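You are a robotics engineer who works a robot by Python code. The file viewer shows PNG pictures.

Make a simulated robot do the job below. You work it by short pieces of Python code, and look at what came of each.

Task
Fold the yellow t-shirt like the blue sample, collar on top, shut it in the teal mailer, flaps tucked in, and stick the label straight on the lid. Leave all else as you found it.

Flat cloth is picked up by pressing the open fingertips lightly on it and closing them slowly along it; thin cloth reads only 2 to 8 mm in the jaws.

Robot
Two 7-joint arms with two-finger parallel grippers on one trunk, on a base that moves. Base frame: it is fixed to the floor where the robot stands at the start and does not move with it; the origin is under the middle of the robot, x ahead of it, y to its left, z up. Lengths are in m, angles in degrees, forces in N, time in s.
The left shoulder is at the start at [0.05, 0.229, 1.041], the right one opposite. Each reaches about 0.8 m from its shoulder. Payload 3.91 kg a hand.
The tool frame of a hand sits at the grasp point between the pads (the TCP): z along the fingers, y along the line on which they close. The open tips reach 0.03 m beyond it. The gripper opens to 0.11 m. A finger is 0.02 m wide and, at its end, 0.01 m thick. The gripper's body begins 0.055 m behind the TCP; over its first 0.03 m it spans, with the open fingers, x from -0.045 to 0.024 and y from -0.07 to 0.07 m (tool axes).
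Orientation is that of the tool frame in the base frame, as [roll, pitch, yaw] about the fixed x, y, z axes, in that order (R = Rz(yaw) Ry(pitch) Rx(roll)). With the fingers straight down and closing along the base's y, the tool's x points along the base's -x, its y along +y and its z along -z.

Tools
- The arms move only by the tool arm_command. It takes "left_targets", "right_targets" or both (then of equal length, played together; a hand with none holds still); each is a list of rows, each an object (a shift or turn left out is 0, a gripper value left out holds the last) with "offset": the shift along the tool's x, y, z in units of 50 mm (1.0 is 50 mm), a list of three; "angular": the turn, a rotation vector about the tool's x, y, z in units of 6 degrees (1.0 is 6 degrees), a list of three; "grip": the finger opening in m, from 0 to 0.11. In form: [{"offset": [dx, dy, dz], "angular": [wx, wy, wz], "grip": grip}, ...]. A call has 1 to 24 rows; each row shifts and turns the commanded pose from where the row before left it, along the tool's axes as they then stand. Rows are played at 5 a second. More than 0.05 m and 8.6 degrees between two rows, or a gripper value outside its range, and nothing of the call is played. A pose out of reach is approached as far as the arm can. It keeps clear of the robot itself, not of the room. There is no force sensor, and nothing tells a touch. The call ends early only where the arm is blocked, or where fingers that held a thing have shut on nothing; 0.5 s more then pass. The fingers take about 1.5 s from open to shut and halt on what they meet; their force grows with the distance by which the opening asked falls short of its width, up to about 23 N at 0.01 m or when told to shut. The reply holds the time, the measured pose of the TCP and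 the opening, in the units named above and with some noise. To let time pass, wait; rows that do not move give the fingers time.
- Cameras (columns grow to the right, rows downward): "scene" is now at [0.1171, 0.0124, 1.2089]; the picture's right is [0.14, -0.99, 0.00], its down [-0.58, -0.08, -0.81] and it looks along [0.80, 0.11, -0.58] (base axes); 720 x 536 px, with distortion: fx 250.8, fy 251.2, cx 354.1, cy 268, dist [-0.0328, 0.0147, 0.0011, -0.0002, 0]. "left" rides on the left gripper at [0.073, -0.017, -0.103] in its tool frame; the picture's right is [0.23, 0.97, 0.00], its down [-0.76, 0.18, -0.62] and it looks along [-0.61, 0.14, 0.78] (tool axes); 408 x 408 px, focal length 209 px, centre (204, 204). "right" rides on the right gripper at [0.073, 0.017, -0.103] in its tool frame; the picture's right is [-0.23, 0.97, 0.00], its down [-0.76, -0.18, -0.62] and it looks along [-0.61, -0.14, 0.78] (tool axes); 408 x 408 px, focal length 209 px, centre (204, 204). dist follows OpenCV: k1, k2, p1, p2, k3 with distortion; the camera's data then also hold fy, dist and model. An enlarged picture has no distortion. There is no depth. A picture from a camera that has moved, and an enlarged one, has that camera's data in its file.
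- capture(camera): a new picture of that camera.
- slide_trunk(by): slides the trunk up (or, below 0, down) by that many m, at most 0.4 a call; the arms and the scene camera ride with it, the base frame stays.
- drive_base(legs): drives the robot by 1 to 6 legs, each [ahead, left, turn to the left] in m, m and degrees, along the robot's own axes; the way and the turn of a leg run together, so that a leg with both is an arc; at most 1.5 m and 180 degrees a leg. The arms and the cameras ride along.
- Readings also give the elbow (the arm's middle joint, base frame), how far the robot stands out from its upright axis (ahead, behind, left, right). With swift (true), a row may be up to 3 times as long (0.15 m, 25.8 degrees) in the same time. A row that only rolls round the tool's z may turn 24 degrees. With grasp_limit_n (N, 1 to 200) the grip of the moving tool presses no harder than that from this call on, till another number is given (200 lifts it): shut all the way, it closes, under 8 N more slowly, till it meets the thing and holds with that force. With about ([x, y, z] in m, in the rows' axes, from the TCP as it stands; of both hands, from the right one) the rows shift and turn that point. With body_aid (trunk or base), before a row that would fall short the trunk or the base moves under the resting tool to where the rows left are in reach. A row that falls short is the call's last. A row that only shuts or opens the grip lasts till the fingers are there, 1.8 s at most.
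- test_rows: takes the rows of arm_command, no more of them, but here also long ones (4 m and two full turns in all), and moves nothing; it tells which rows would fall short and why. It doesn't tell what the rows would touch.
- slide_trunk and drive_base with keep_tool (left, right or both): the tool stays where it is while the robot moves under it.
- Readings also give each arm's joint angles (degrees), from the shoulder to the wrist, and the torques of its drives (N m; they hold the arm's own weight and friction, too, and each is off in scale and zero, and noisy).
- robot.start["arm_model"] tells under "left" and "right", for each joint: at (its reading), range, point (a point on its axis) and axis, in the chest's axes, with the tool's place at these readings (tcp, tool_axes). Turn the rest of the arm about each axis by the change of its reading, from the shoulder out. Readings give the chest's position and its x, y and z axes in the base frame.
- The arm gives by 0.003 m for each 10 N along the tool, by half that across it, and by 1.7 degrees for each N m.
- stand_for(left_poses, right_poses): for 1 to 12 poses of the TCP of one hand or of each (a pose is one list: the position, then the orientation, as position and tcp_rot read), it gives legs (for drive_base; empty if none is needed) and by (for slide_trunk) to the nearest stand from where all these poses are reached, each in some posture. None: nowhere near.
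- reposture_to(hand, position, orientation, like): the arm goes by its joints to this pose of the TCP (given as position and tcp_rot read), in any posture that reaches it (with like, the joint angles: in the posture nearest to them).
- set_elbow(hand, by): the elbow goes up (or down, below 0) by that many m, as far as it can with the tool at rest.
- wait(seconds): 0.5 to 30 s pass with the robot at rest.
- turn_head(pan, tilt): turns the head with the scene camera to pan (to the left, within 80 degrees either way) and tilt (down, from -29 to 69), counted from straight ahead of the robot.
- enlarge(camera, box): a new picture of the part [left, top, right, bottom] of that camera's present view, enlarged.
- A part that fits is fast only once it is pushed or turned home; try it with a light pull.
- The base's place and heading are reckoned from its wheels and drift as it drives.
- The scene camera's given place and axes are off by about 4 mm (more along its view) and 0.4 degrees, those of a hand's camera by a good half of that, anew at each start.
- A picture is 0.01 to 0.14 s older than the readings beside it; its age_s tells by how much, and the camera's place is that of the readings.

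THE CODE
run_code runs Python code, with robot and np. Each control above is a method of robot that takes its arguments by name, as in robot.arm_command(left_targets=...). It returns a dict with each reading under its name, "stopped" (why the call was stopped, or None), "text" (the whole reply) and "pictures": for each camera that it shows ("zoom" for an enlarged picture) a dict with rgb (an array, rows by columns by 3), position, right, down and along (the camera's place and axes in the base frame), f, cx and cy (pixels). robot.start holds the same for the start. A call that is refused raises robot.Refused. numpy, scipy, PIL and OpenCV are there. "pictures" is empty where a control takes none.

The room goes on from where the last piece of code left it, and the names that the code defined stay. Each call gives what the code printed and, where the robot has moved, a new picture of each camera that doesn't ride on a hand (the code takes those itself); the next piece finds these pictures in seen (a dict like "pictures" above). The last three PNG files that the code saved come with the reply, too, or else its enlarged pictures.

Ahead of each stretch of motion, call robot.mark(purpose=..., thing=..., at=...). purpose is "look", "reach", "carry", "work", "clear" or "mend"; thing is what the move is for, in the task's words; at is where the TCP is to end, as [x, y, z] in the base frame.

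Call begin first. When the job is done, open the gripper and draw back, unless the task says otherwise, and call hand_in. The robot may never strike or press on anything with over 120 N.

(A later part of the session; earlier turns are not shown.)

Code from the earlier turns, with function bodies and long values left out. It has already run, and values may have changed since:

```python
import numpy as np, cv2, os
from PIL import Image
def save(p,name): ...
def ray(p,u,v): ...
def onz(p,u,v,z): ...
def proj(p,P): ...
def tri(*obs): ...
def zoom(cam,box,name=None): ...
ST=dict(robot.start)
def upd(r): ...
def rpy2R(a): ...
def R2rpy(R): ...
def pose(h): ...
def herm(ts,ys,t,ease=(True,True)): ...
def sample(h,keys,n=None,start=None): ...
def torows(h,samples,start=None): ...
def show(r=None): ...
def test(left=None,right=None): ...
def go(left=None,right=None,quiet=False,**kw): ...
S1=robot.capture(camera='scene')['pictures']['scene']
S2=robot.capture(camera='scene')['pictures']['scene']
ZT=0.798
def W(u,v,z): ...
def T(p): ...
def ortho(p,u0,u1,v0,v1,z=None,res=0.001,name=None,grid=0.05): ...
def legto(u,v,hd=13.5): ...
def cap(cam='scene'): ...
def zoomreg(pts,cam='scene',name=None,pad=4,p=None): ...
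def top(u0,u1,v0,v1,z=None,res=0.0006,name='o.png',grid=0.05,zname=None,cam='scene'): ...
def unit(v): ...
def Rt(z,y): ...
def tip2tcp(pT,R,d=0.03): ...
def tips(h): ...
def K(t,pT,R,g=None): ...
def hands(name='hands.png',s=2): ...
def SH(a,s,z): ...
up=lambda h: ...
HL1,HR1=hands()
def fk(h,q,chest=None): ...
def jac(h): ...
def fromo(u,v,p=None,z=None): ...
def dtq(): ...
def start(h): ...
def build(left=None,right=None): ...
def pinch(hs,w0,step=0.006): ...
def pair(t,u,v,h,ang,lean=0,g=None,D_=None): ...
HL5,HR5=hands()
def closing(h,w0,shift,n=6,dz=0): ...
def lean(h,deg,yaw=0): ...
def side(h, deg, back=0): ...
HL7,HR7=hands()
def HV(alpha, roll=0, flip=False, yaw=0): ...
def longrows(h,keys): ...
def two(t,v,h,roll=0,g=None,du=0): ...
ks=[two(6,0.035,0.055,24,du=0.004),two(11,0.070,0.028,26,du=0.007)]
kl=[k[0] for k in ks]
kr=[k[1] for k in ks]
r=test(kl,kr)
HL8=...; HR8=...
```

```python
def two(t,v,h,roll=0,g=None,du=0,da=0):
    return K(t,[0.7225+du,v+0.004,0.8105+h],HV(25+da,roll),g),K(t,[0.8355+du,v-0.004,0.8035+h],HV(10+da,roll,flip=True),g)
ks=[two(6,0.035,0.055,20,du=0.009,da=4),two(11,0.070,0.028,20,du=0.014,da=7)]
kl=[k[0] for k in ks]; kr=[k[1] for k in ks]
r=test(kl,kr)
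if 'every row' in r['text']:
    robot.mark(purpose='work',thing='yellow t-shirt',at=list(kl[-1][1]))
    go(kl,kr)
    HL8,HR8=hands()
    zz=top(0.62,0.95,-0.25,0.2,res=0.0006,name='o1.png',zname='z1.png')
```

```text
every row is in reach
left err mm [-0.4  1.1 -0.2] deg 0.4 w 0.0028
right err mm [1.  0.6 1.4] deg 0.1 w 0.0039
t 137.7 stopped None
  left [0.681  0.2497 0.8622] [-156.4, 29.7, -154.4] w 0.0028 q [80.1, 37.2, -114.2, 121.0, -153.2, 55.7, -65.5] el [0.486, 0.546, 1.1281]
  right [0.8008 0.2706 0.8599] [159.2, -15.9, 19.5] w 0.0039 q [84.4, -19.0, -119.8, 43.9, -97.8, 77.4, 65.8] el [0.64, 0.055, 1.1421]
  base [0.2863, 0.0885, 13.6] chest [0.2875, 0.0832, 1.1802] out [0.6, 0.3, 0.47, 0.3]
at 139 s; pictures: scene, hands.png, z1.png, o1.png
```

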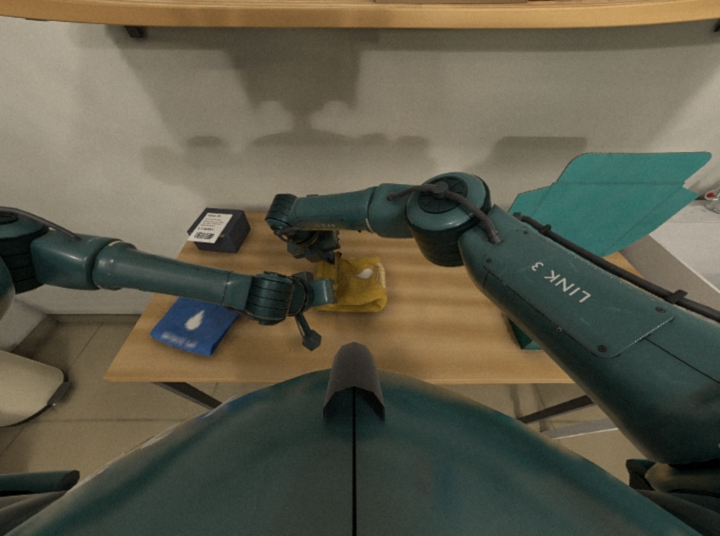

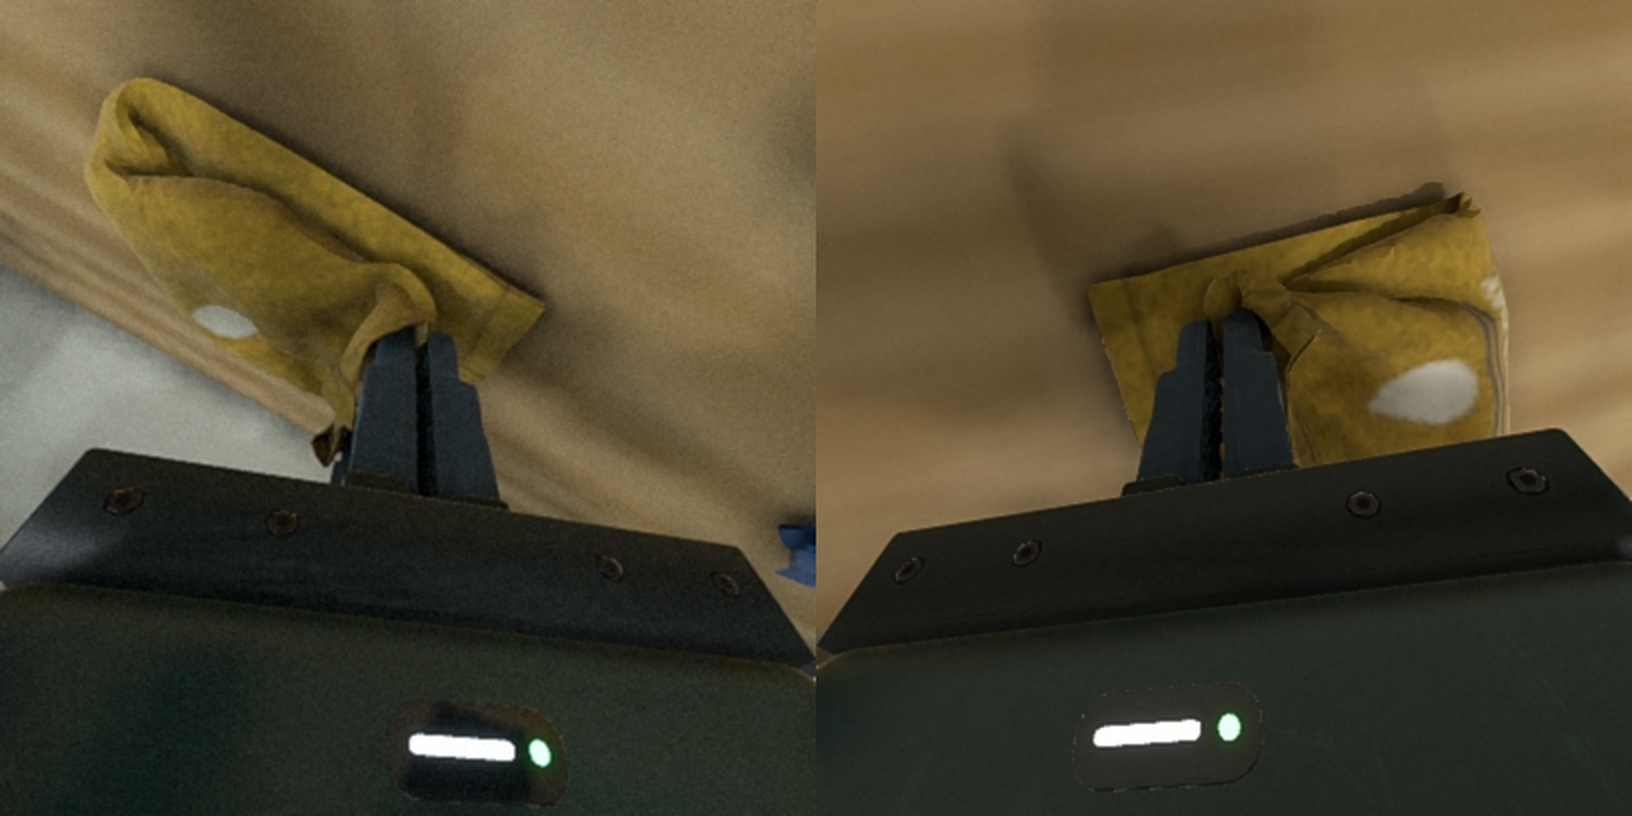

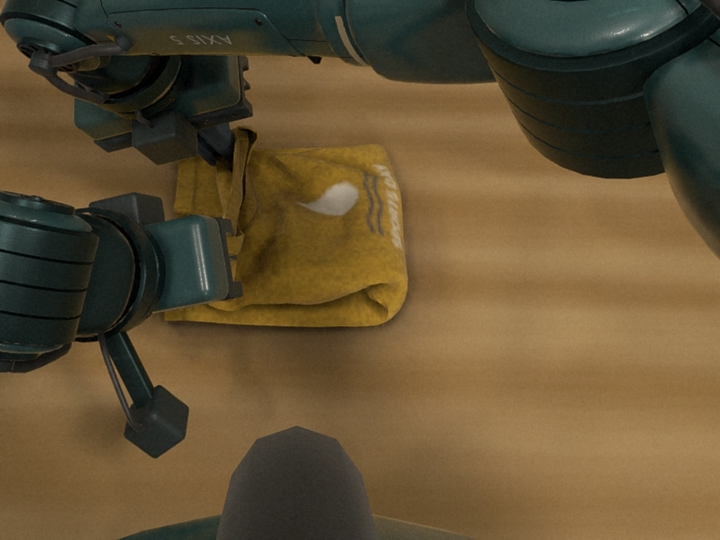

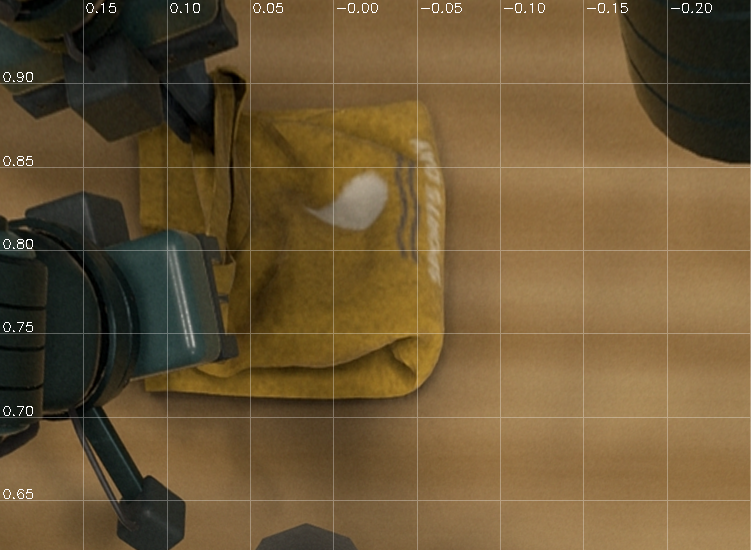

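```python
k1=two(3,0.082,0.028,16,g=0.028,du=0.014,da=7); k2=two(8,0.125,0.040,4,du=0.014,da=7); k3=two(12,0.135,0.085,0,du=0.014,da=7)
kl=[k1[0],k2[0],k3[0],K(22,[0.66,0.30,0.95],HV(20))]
kr=[k1[1],k2[1],k3[1],K(15,[0.85,0.10,0.915],HV(15,flip=True)),K(24,[0.80,-0.13,0.93],HV(5,flip=True,yaw=60))]
r=test(kl,kr)
if 'every row' in r['text']:
    robot.mark(purpose='clear',thing='yellow t-shirt',at=list(kl[-1][1]))
    go(kl,kr)
    HL8,HR8=hands()
    zz=top(0.65,0.95,-0.13,0.2,z=ZT+0.018,res=0.0004,name='o1.png',zname='z1.png')
```

```text
TOO FAST right 0.6538773906835481 1.4977603075693187
every row is in reach
TOO FAST right 0.6538773906835481 1.4977603075693187
Traceback (most recent call last):
  File "code47", line 8, in <module>
    go(kl,kr)
    ~~^^^^^^^
  File "code5", line 63, in go
    a,S=build(left,right); r=upd(robot.arm_command(**a,**kw))
                                 ~~~~~~~~~~~~~~~~~^^^^^^^^^^
Refused: row 20 steps farther than a row can; nothing moved
at 139 s; pictures: scene
```

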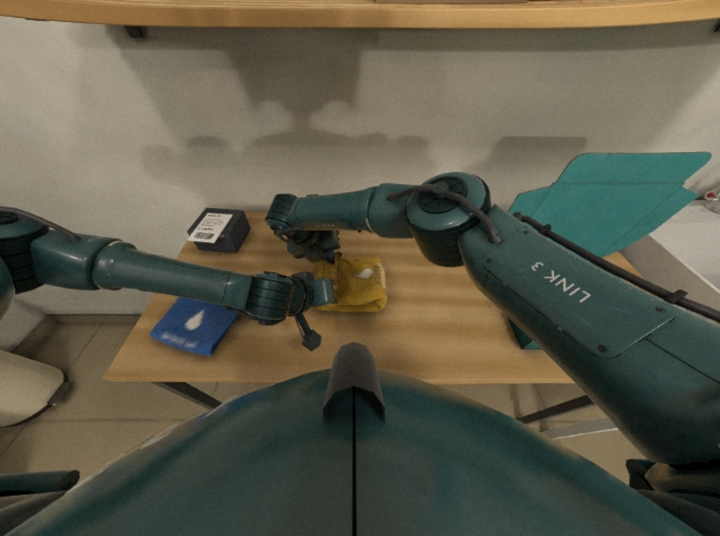

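```python
kr=[k1[1],k2[1],k3[1],K(15,[0.85,0.09,0.915],HV(15,flip=True)),K(23,[0.80,-0.12,0.915],HV(12,flip=True))]
robot.mark(purpose='clear',thing='yellow t-shirt',at=list(kl[-1][1]))
go(kl,kr)
HL8,HR8=hands()
zz=top(0.65,0.95,-0.13,0.2,z=ZT+0.018,res=0.0004,name='o1.png',zname='z1.png')
```

```text
left err mm [ 0.1  2.5 -0.3] deg 0.5 w 0.0279
right err mm [ 0.5 -0.2  1. ] deg 0.5 w 0.0279
t 144.4 stopped None
  left [0.5619 0.4459 0.9779] [-179.7, 20.3, -166.7] w 0.0279 q [110.4, 80.9, -117.9, 140.2, -111.8, 72.2, -117.8] el [0.273, 0.6279, 1.1961]
  right [0.8003 0.0684 0.9453] [-179.5, -12.0, 13.4] w 0.0279 q [98.0, 34.9, -109.4, 101.3, -97.8, 69.0, 68.8] el [0.6852, -0.2221, 1.2121]
  base [0.2863, 0.0885, 13.6] chest [0.2876, 0.0832, 1.1814] out [0.57, 0.3, 0.6, 0.46]
at 144 s; pictures: scene, hands.png, z1.png, o1.png
```

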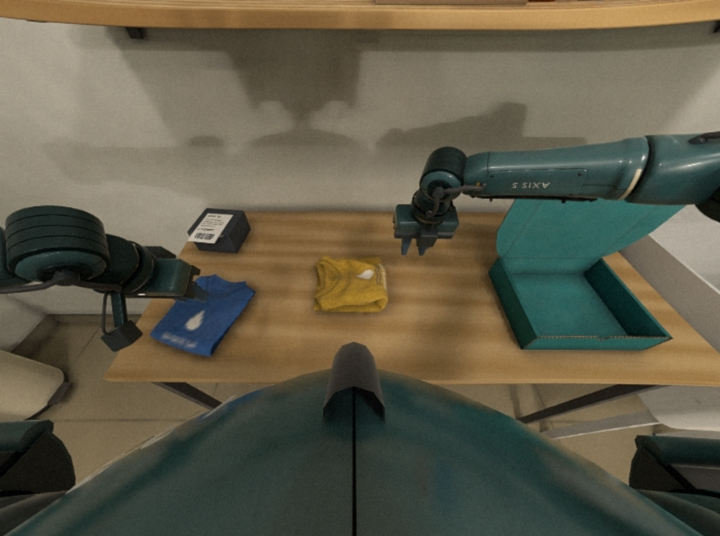

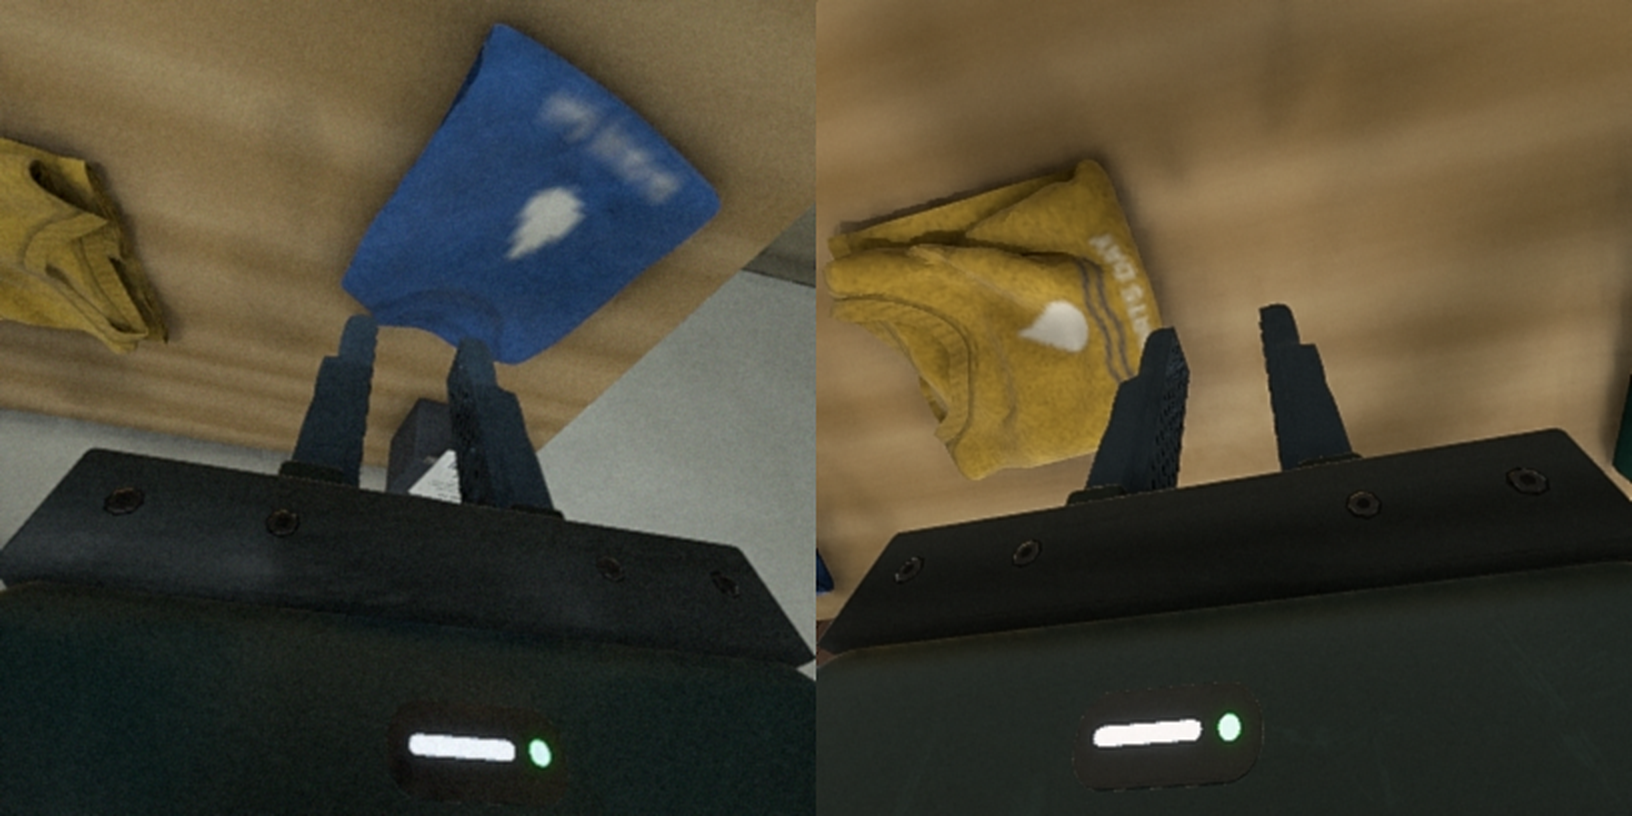

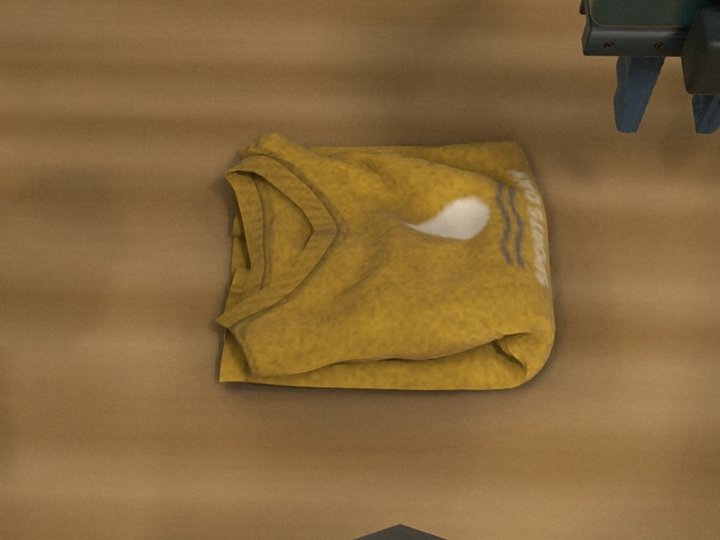

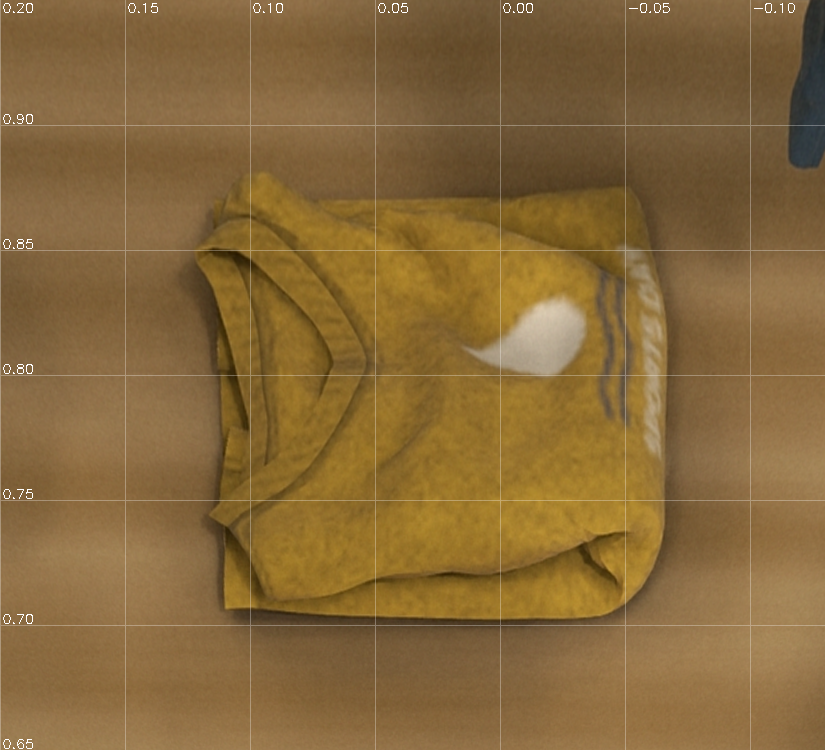

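```python
for n,a,b in [('drop tip',(102,167),(405,226)),('collarV',(80,178),(343,236)),('collarN',(60,218),(215,321))]:
    X,e=tri((HR8,*a),(zz,*b)); print(n,T(X),np.round(e,4))
zb=zoom('scene',[480,235,685,360],'z1.png')
zb2=top(0.60,0.87,-0.65,-0.32,z=0.862,res=0.0004,name='o1.png',grid=0.02)
```

```text
drop tip [0.8028 0.0138 0.8229] [0.001 0.001]
collarV [0.7955 0.0485 0.8225] [0.0012 0.0012]
collarN [0.7438 0.1156 0.8138] [0.0015 0.0015]
at 144 s; pictures: z1.png, o1.png
```

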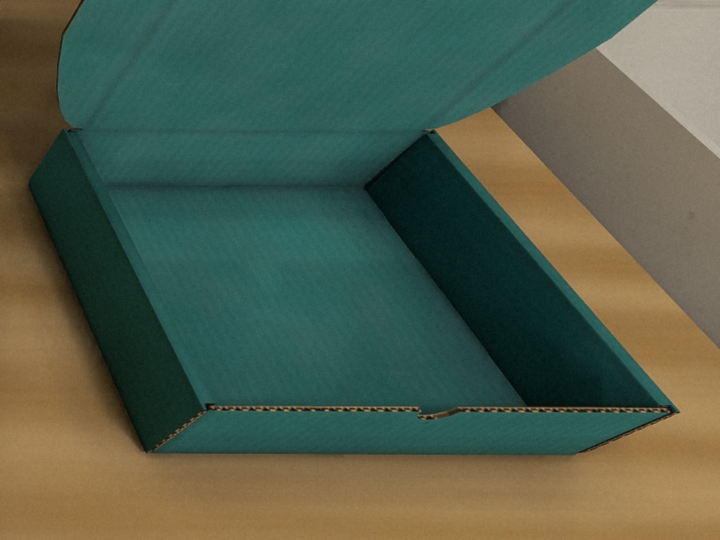

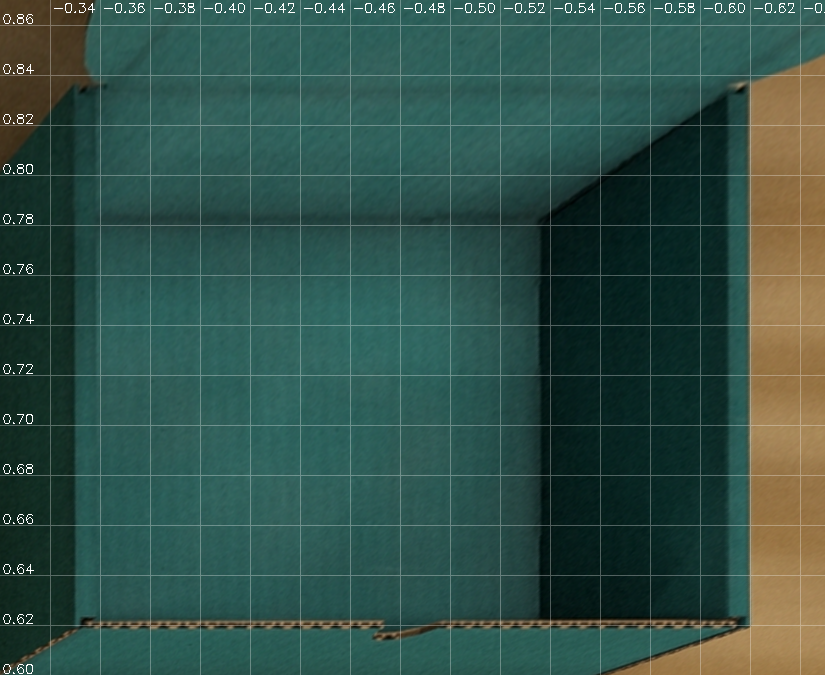

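```python
Rc=HV(12,-5,flip=True)
kr=[K(6,[0.787,-0.051,0.865],Rc,0.058),K(12,[0.787,-0.049,0.8045],Rc)]
robot.mark(purpose='reach',thing='yellow t-shirt',at=list(kr[-1][1]))
go(None,kr,quiet=True)
HR9=cap('right'); Image.fromarray(HR9['rgb']).resize((816,816),Image.LANCZOS).save('z2.png')
zz=zoom('scene',[305,235,425,325],'z1.png')
```

```text
right err mm [0.2 1.9 3. ] deg 0.2 w 0.0578
at 148 s; pictures: scene, z2.png, z1.png
```

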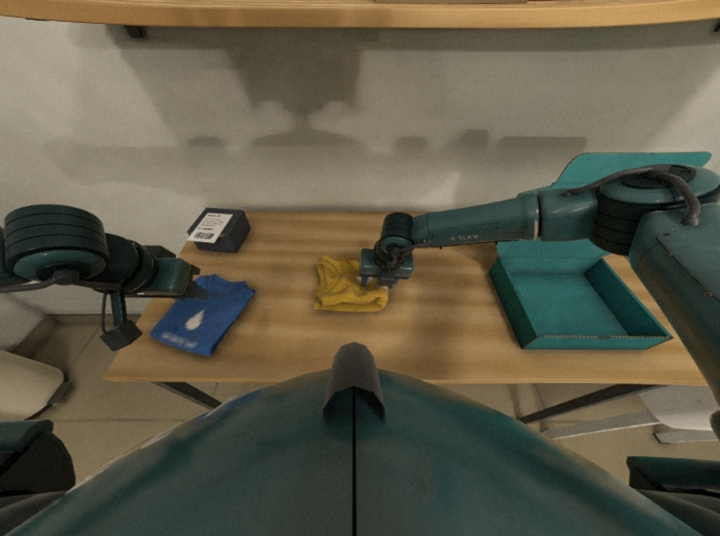

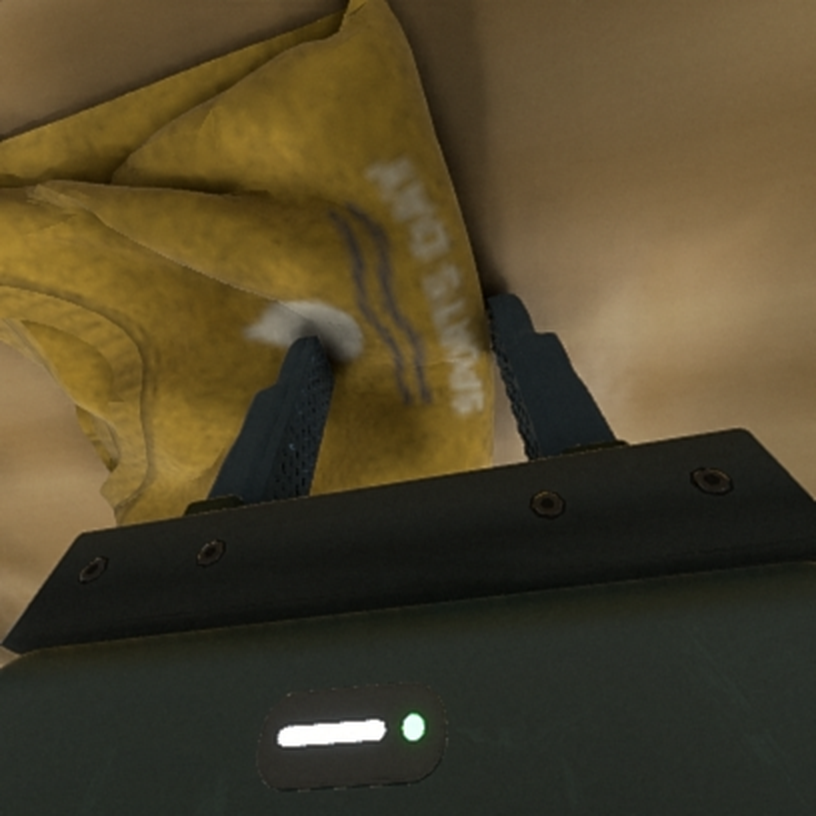

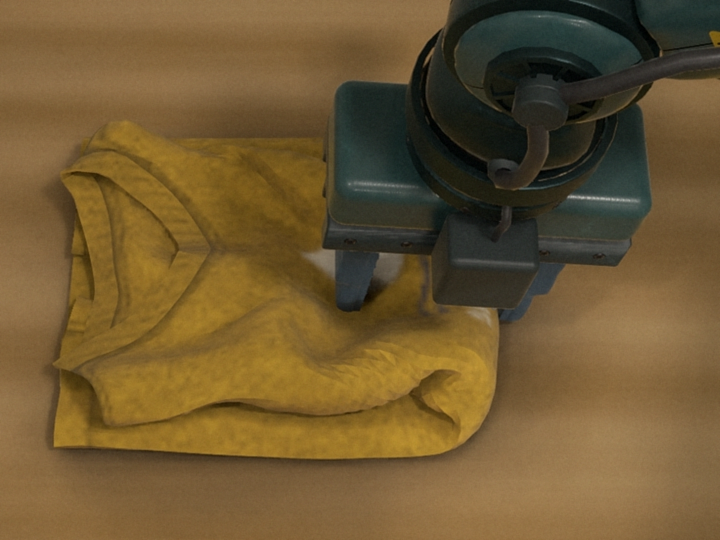

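```python
robot.mark(purpose='work',thing='yellow t-shirt',at=list(W(0.787,-0.025,0.835)))
go(None,closing('right',0.058,[0,0.024,0.002],n=9),quiet=True)
HR9=cap('right')
zz=zoom('scene',[305,235,425,325],'z1.png')
if ST['right_width']>0.003:
    robot.mark(purpose='carry',thing='yellow t-shirt',at=list(W(0.78,-0.08,0.90)))
    go(None,[K(7,[0.78,-0.075,0.87],HV(12,-20,flip=True))],quiet=True)
HR10=cap('right')
Image.fromarray(np.hstack([HR9['rgb'],HR10['rgb']])).resize((1632,816),Image.LANCZOS).save('hands.png')
zz=zoom('scene',[305,225,445,330],'z2.png')
```

```text
right err mm [0.4 1.  3.6] deg 0.5 w 0.0085
right err mm [0.5 1.2 1.3] deg 0.4 w 0.0078
at 152 s; pictures: scene, z1.png, hands.png, z2.png
```

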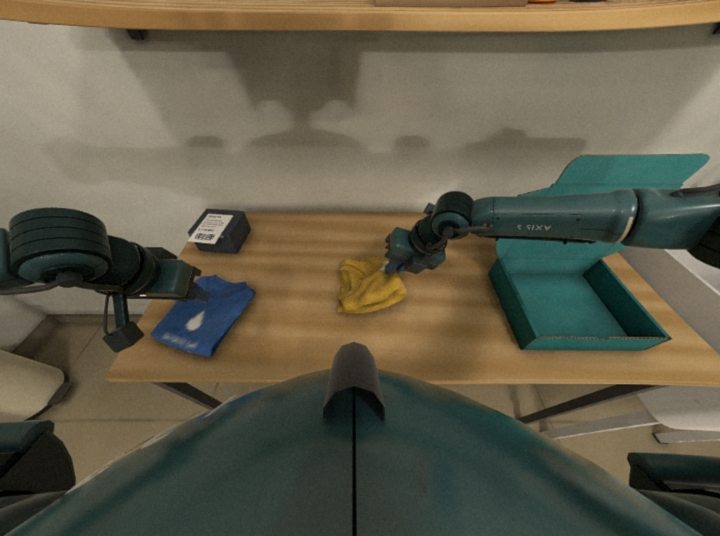

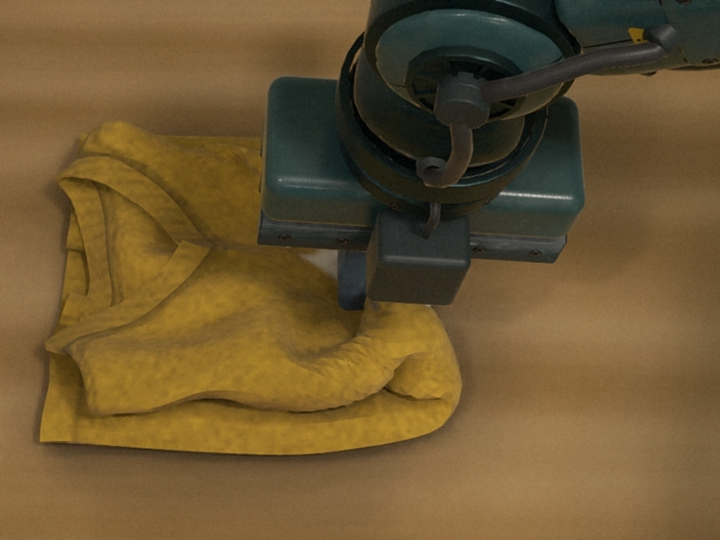

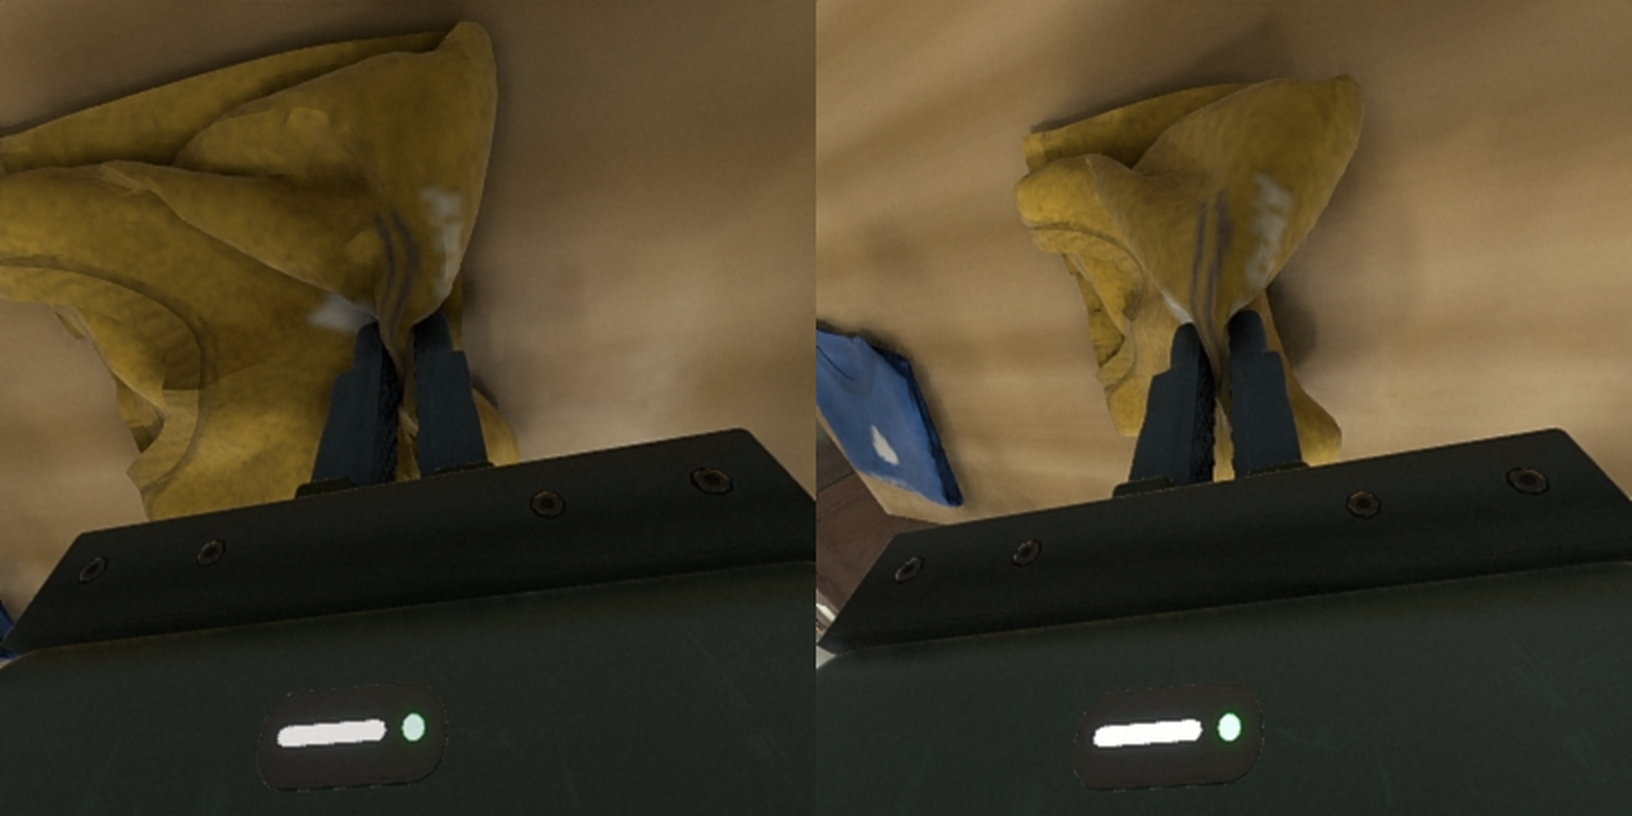

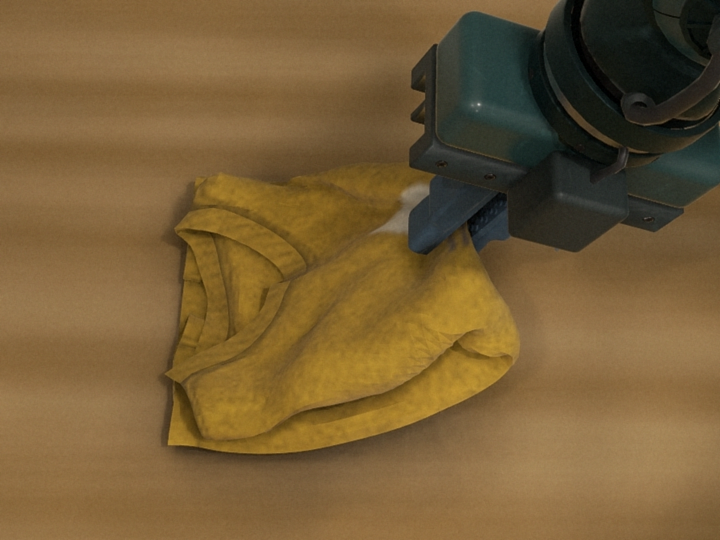

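```python
kr=[K(7,[0.745,-0.20,0.94],HV(13,-30,flip=True)),K(15,[0.727,-0.345,1.0],HV(14,-36,flip=True))]
r=test(None,kr)
robot.mark(purpose='carry',thing='yellow t-shirt',at=list(kr[-1][1]))
go(None,kr)
HR10=cap('right'); Image.fromarray(HR10['rgb']).resize((816,816),Image.LANCZOS).save('z1.png')
zz=zoom('scene',[430,180,680,370],'z2.png')
```

```text
every row is in reach
right err mm [-0.8  0.4  0.9] deg 0.3 w 0.0076
t 156.2 stopped None
  left [0.562  0.4457 0.9775] [-179.7, 20.3, -166.7] w 0.0279 q [110.0, 80.7, -118.1, 140.2, -112.3, 71.9, -117.6] el [0.274, 0.628, 1.1979]
  right [ 0.7836 -0.1837  1.0244] [-143.2, -11.0, 5.1] w 0.0076 q [90.6, 88.8, -92.4, 102.8, -57.8, 66.7, 11.5] el [0.49, -0.422, 1.1831]
  base [0.2863, 0.0885, 13.6] chest [0.2876, 0.0832, 1.1834] out [0.49, 0.3, 0.6, 0.59]
at 157 s; pictures: scene, z1.png, z2.png
```

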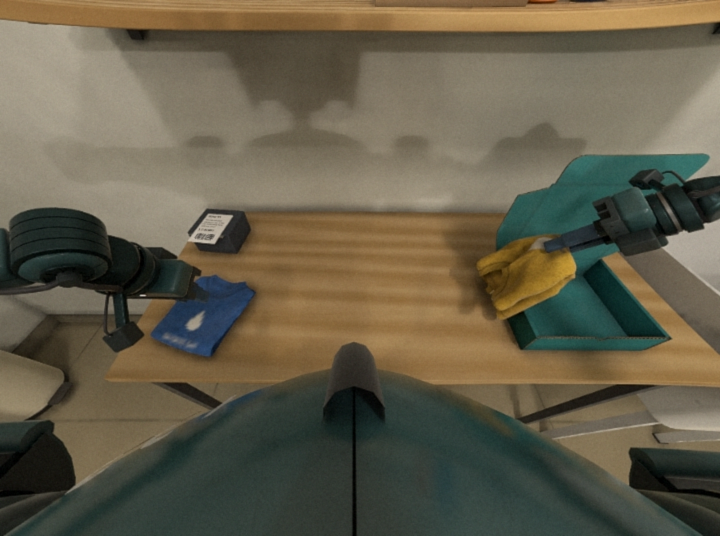

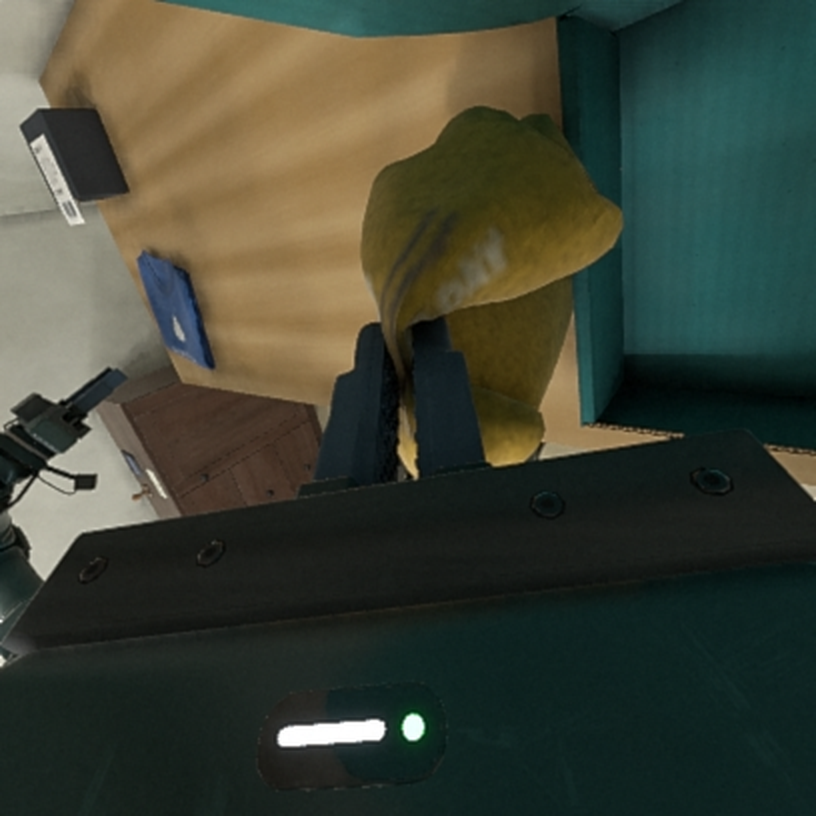

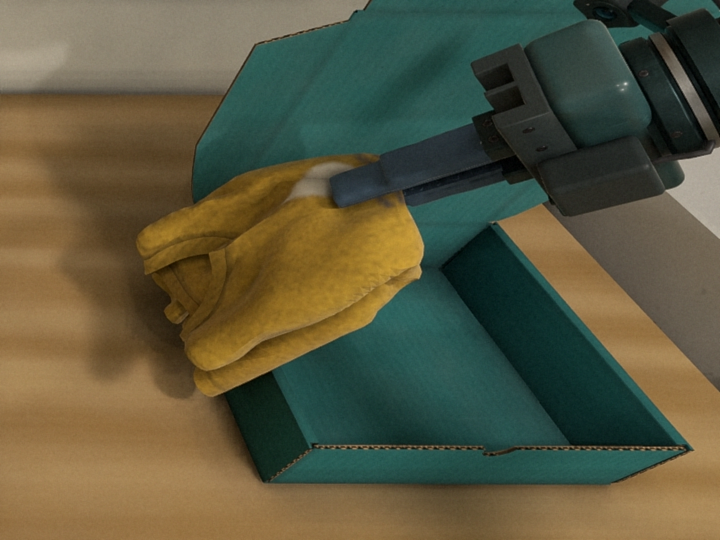

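```python
kr=[K(6,[0.729,-0.44,0.98],HV(14,-36,flip=True)),K(11,[0.731,-0.482,0.922],HV(13,-34,flip=True)),K(16,[0.733,-0.519,0.868],HV(12,-26,flip=True)),K(21,[0.734,-0.535,0.826],HV(12,-14,flip=True))]
r=test(None,kr)
robot.mark(purpose='carry',thing='yellow t-shirt',at=list(kr[-1][1]))
go(None,kr)
HR10=cap('right'); Image.fromarray(HR10['rgb']).resize((816,816),Image.LANCZOS).save('z1.png')
zz=zoom('scene',[470,220,680,370],'z2.png')
```

```text
every row is in reach
right err mm [-2.1  0.3 -0.7] deg 0.4 w 0.0074
t 162.3 stopped None
  left [0.5619 0.4457 0.9775] [-179.7, 20.3, -166.7] w 0.0279 q [109.4, 80.8, -117.7, 140.1, -112.5, 71.9, -117.6] el [0.274, 0.628, 1.1979]
  right [ 0.8321 -0.3569  0.8538] [-165.3, -11.6, 10.4] w 0.0074 q [79.0, 79.4, -106.5, 69.6, -62.2, 56.0, -19.6] el [0.534, -0.4018, 1.1641]
  base [0.2863, 0.0885, 13.6] chest [0.2875, 0.0832, 1.1839] out [0.5, 0.3, 0.6, 0.65]
at 163 s; pictures: scene, z1.png, z2.png
```

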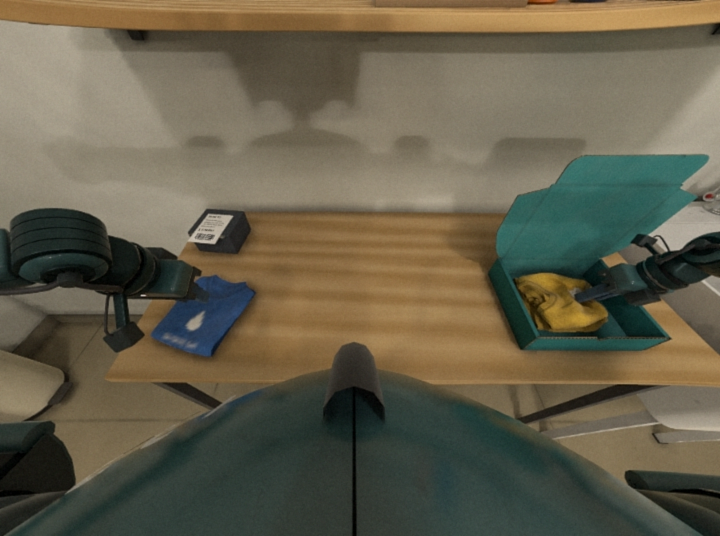

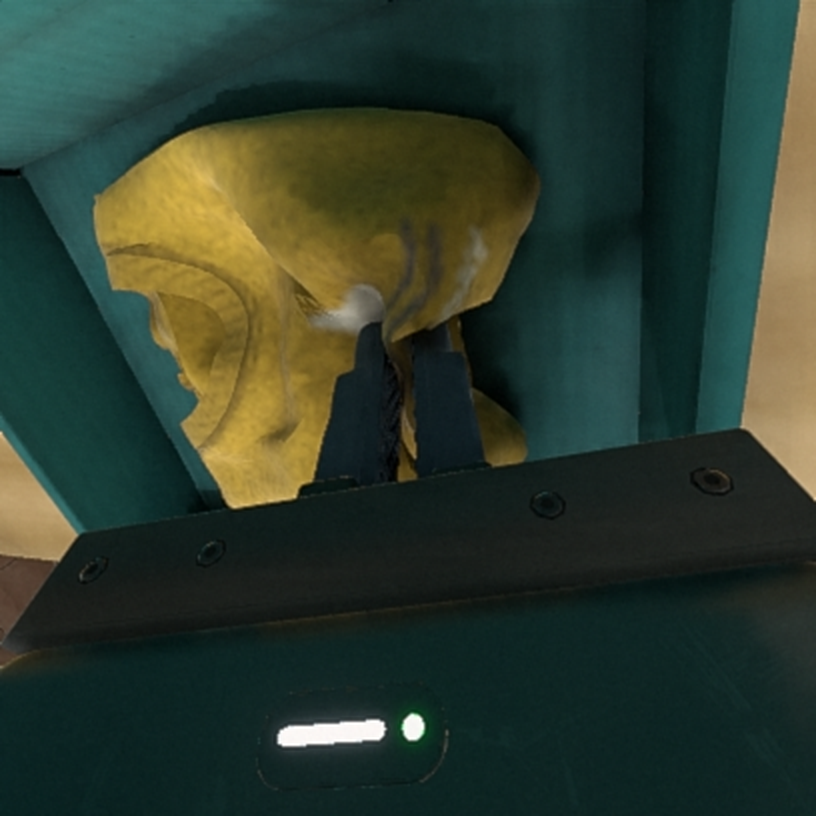

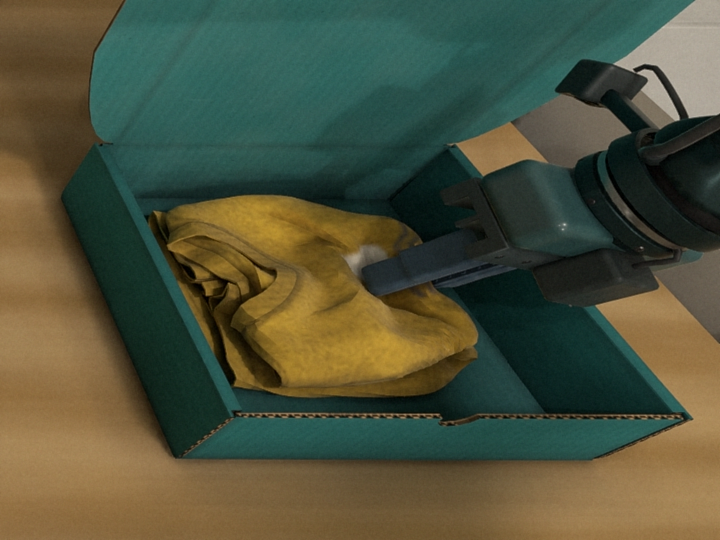

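```python
robot.mark(purpose='carry',thing='yellow t-shirt',at=list(W(0.73,-0.553,0.843)))
go(None,[K(5,[0.733,-0.549,0.814],HV(12,-6,flip=True))],quiet=True)
robot.mark(purpose='clear',thing='yellow t-shirt',at=list(W(0.72,-0.53,0.96)))
go(None,[K(5,[0.733,-0.568,0.816],HV(12,-4,flip=True),0.05),K(10,[0.728,-0.568,0.88],HV(12,-4,flip=True)),K(15,[0.70,-0.54,0.94],HV(10,-4,flip=True))],quiet=True)
HR10=cap('right'); Image.fromarray(HR10['rgb']).resize((816,816),Image.LANCZOS).save('z1.png')
zz=zoom('scene',[480,230,680,360],'z2.png')
ortho(zz,0.60,0.87,-0.65,-0.32,0.82,0.0004,'o1.png',0.02);
```

```text
right err mm [-2.   1.   0.6] deg 0.4 w 0.0073
right err mm [-2.3 -0.2 -0.5] deg 0.5 w 0.05
at 167 s; pictures: scene, z1.png, z2.png, o1.png
```

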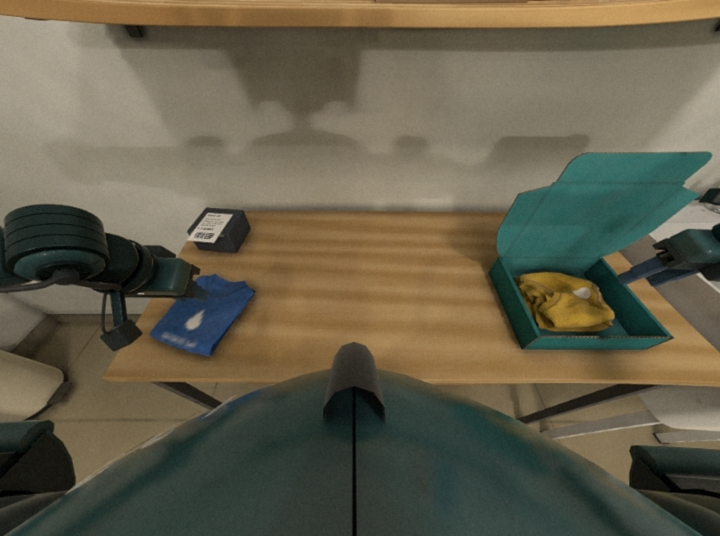

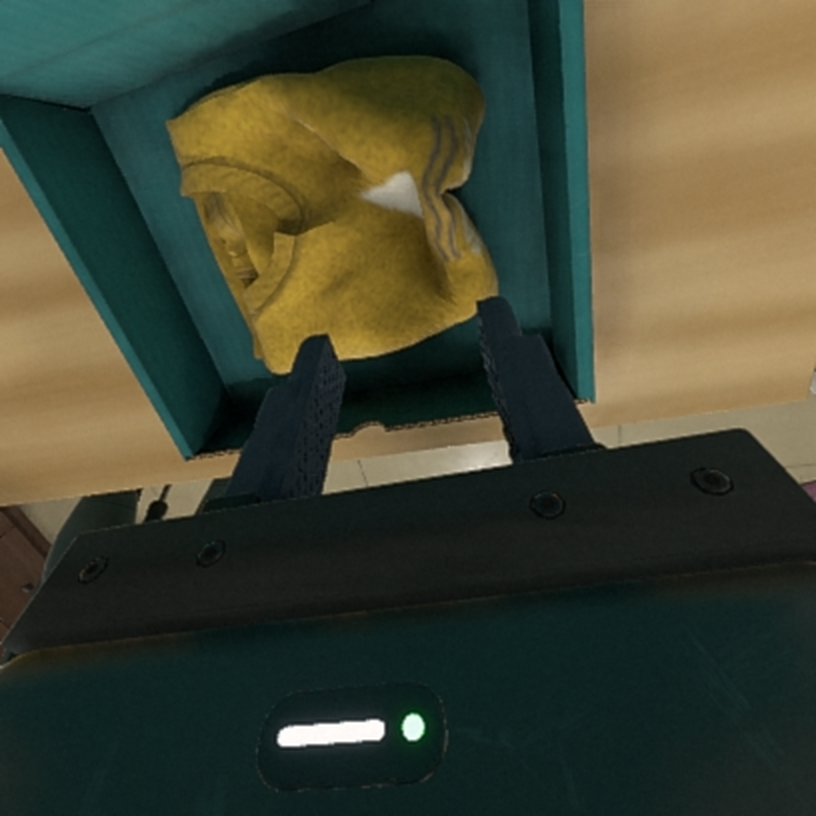

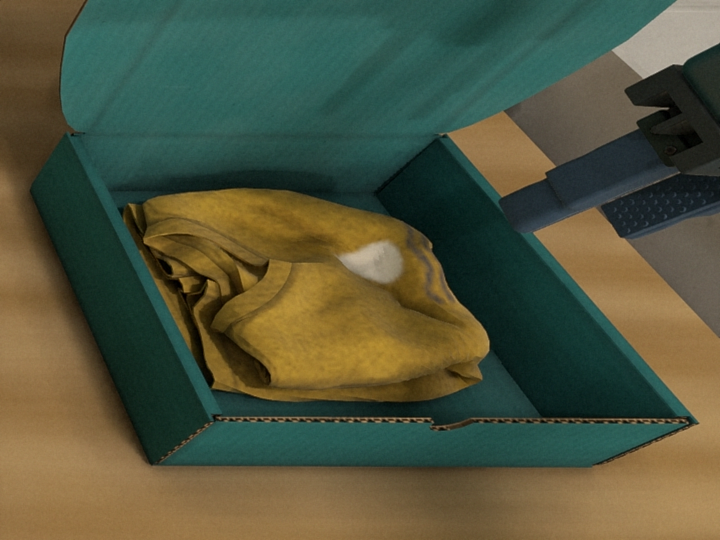

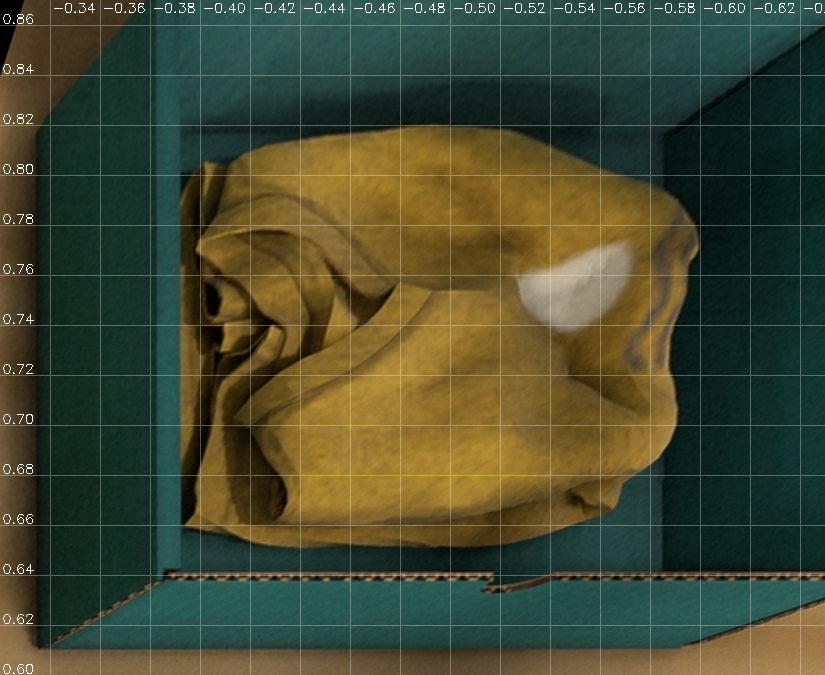

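```python
print('mat',T(onz(HR1,10,262,0)),T(onz(HR1,66,250,0)))
print('carton',T(onz(HR5,50,235,0)),T(onz(HR5,45,212,0)),T(onz(HR5,50,235,0.2)))
for n,a,b in [('sink back-left',(538,204),(524,236)),('faucet spout',(682,148),(648,194)),('faucet base',(588,192),(572,224)),('sink leg',(527,423),(515,436)),('sink front-left low',(598,356),(577,380))]:
    X,e=tri((S1,*a),(S2,*b)); print(n,T(X),np.round(e,4))
Image.fromarray(np.hstack([HR5['rgb'],HR7['rgb'],HR8['rgb']])).save('z1.png')
Image.fromarray(S2['rgb'][120:480,440:720]).resize((840,1080),Image.LANCZOS).save('z2.png')
```

```text
mat [-0.8852 -1.197   0.    ] [-0.3881 -1.1262 -0.    ]
carton [-0.6033 -0.7964  0.    ] [-0.4937 -0.609   0.    ] [-0.3474 -0.6385  0.2   ]
sink back-left [ 0.9679 -0.8146  0.8505] [0.0001 0.0001]
faucet spout [ 0.8479 -1.0922  1.0636] [0.0004 0.0004]
faucet base [ 1.0091 -1.0551  0.877 ] [0.0026 0.0026]
sink leg [ 0.5327 -0.8322  0.0033] [0.0001 0.0001]
sink front-left low [ 0.5299 -0.8701  0.4946] [0.0018 0.0018]
at 167 s; pictures: z1.png, z2.png
```

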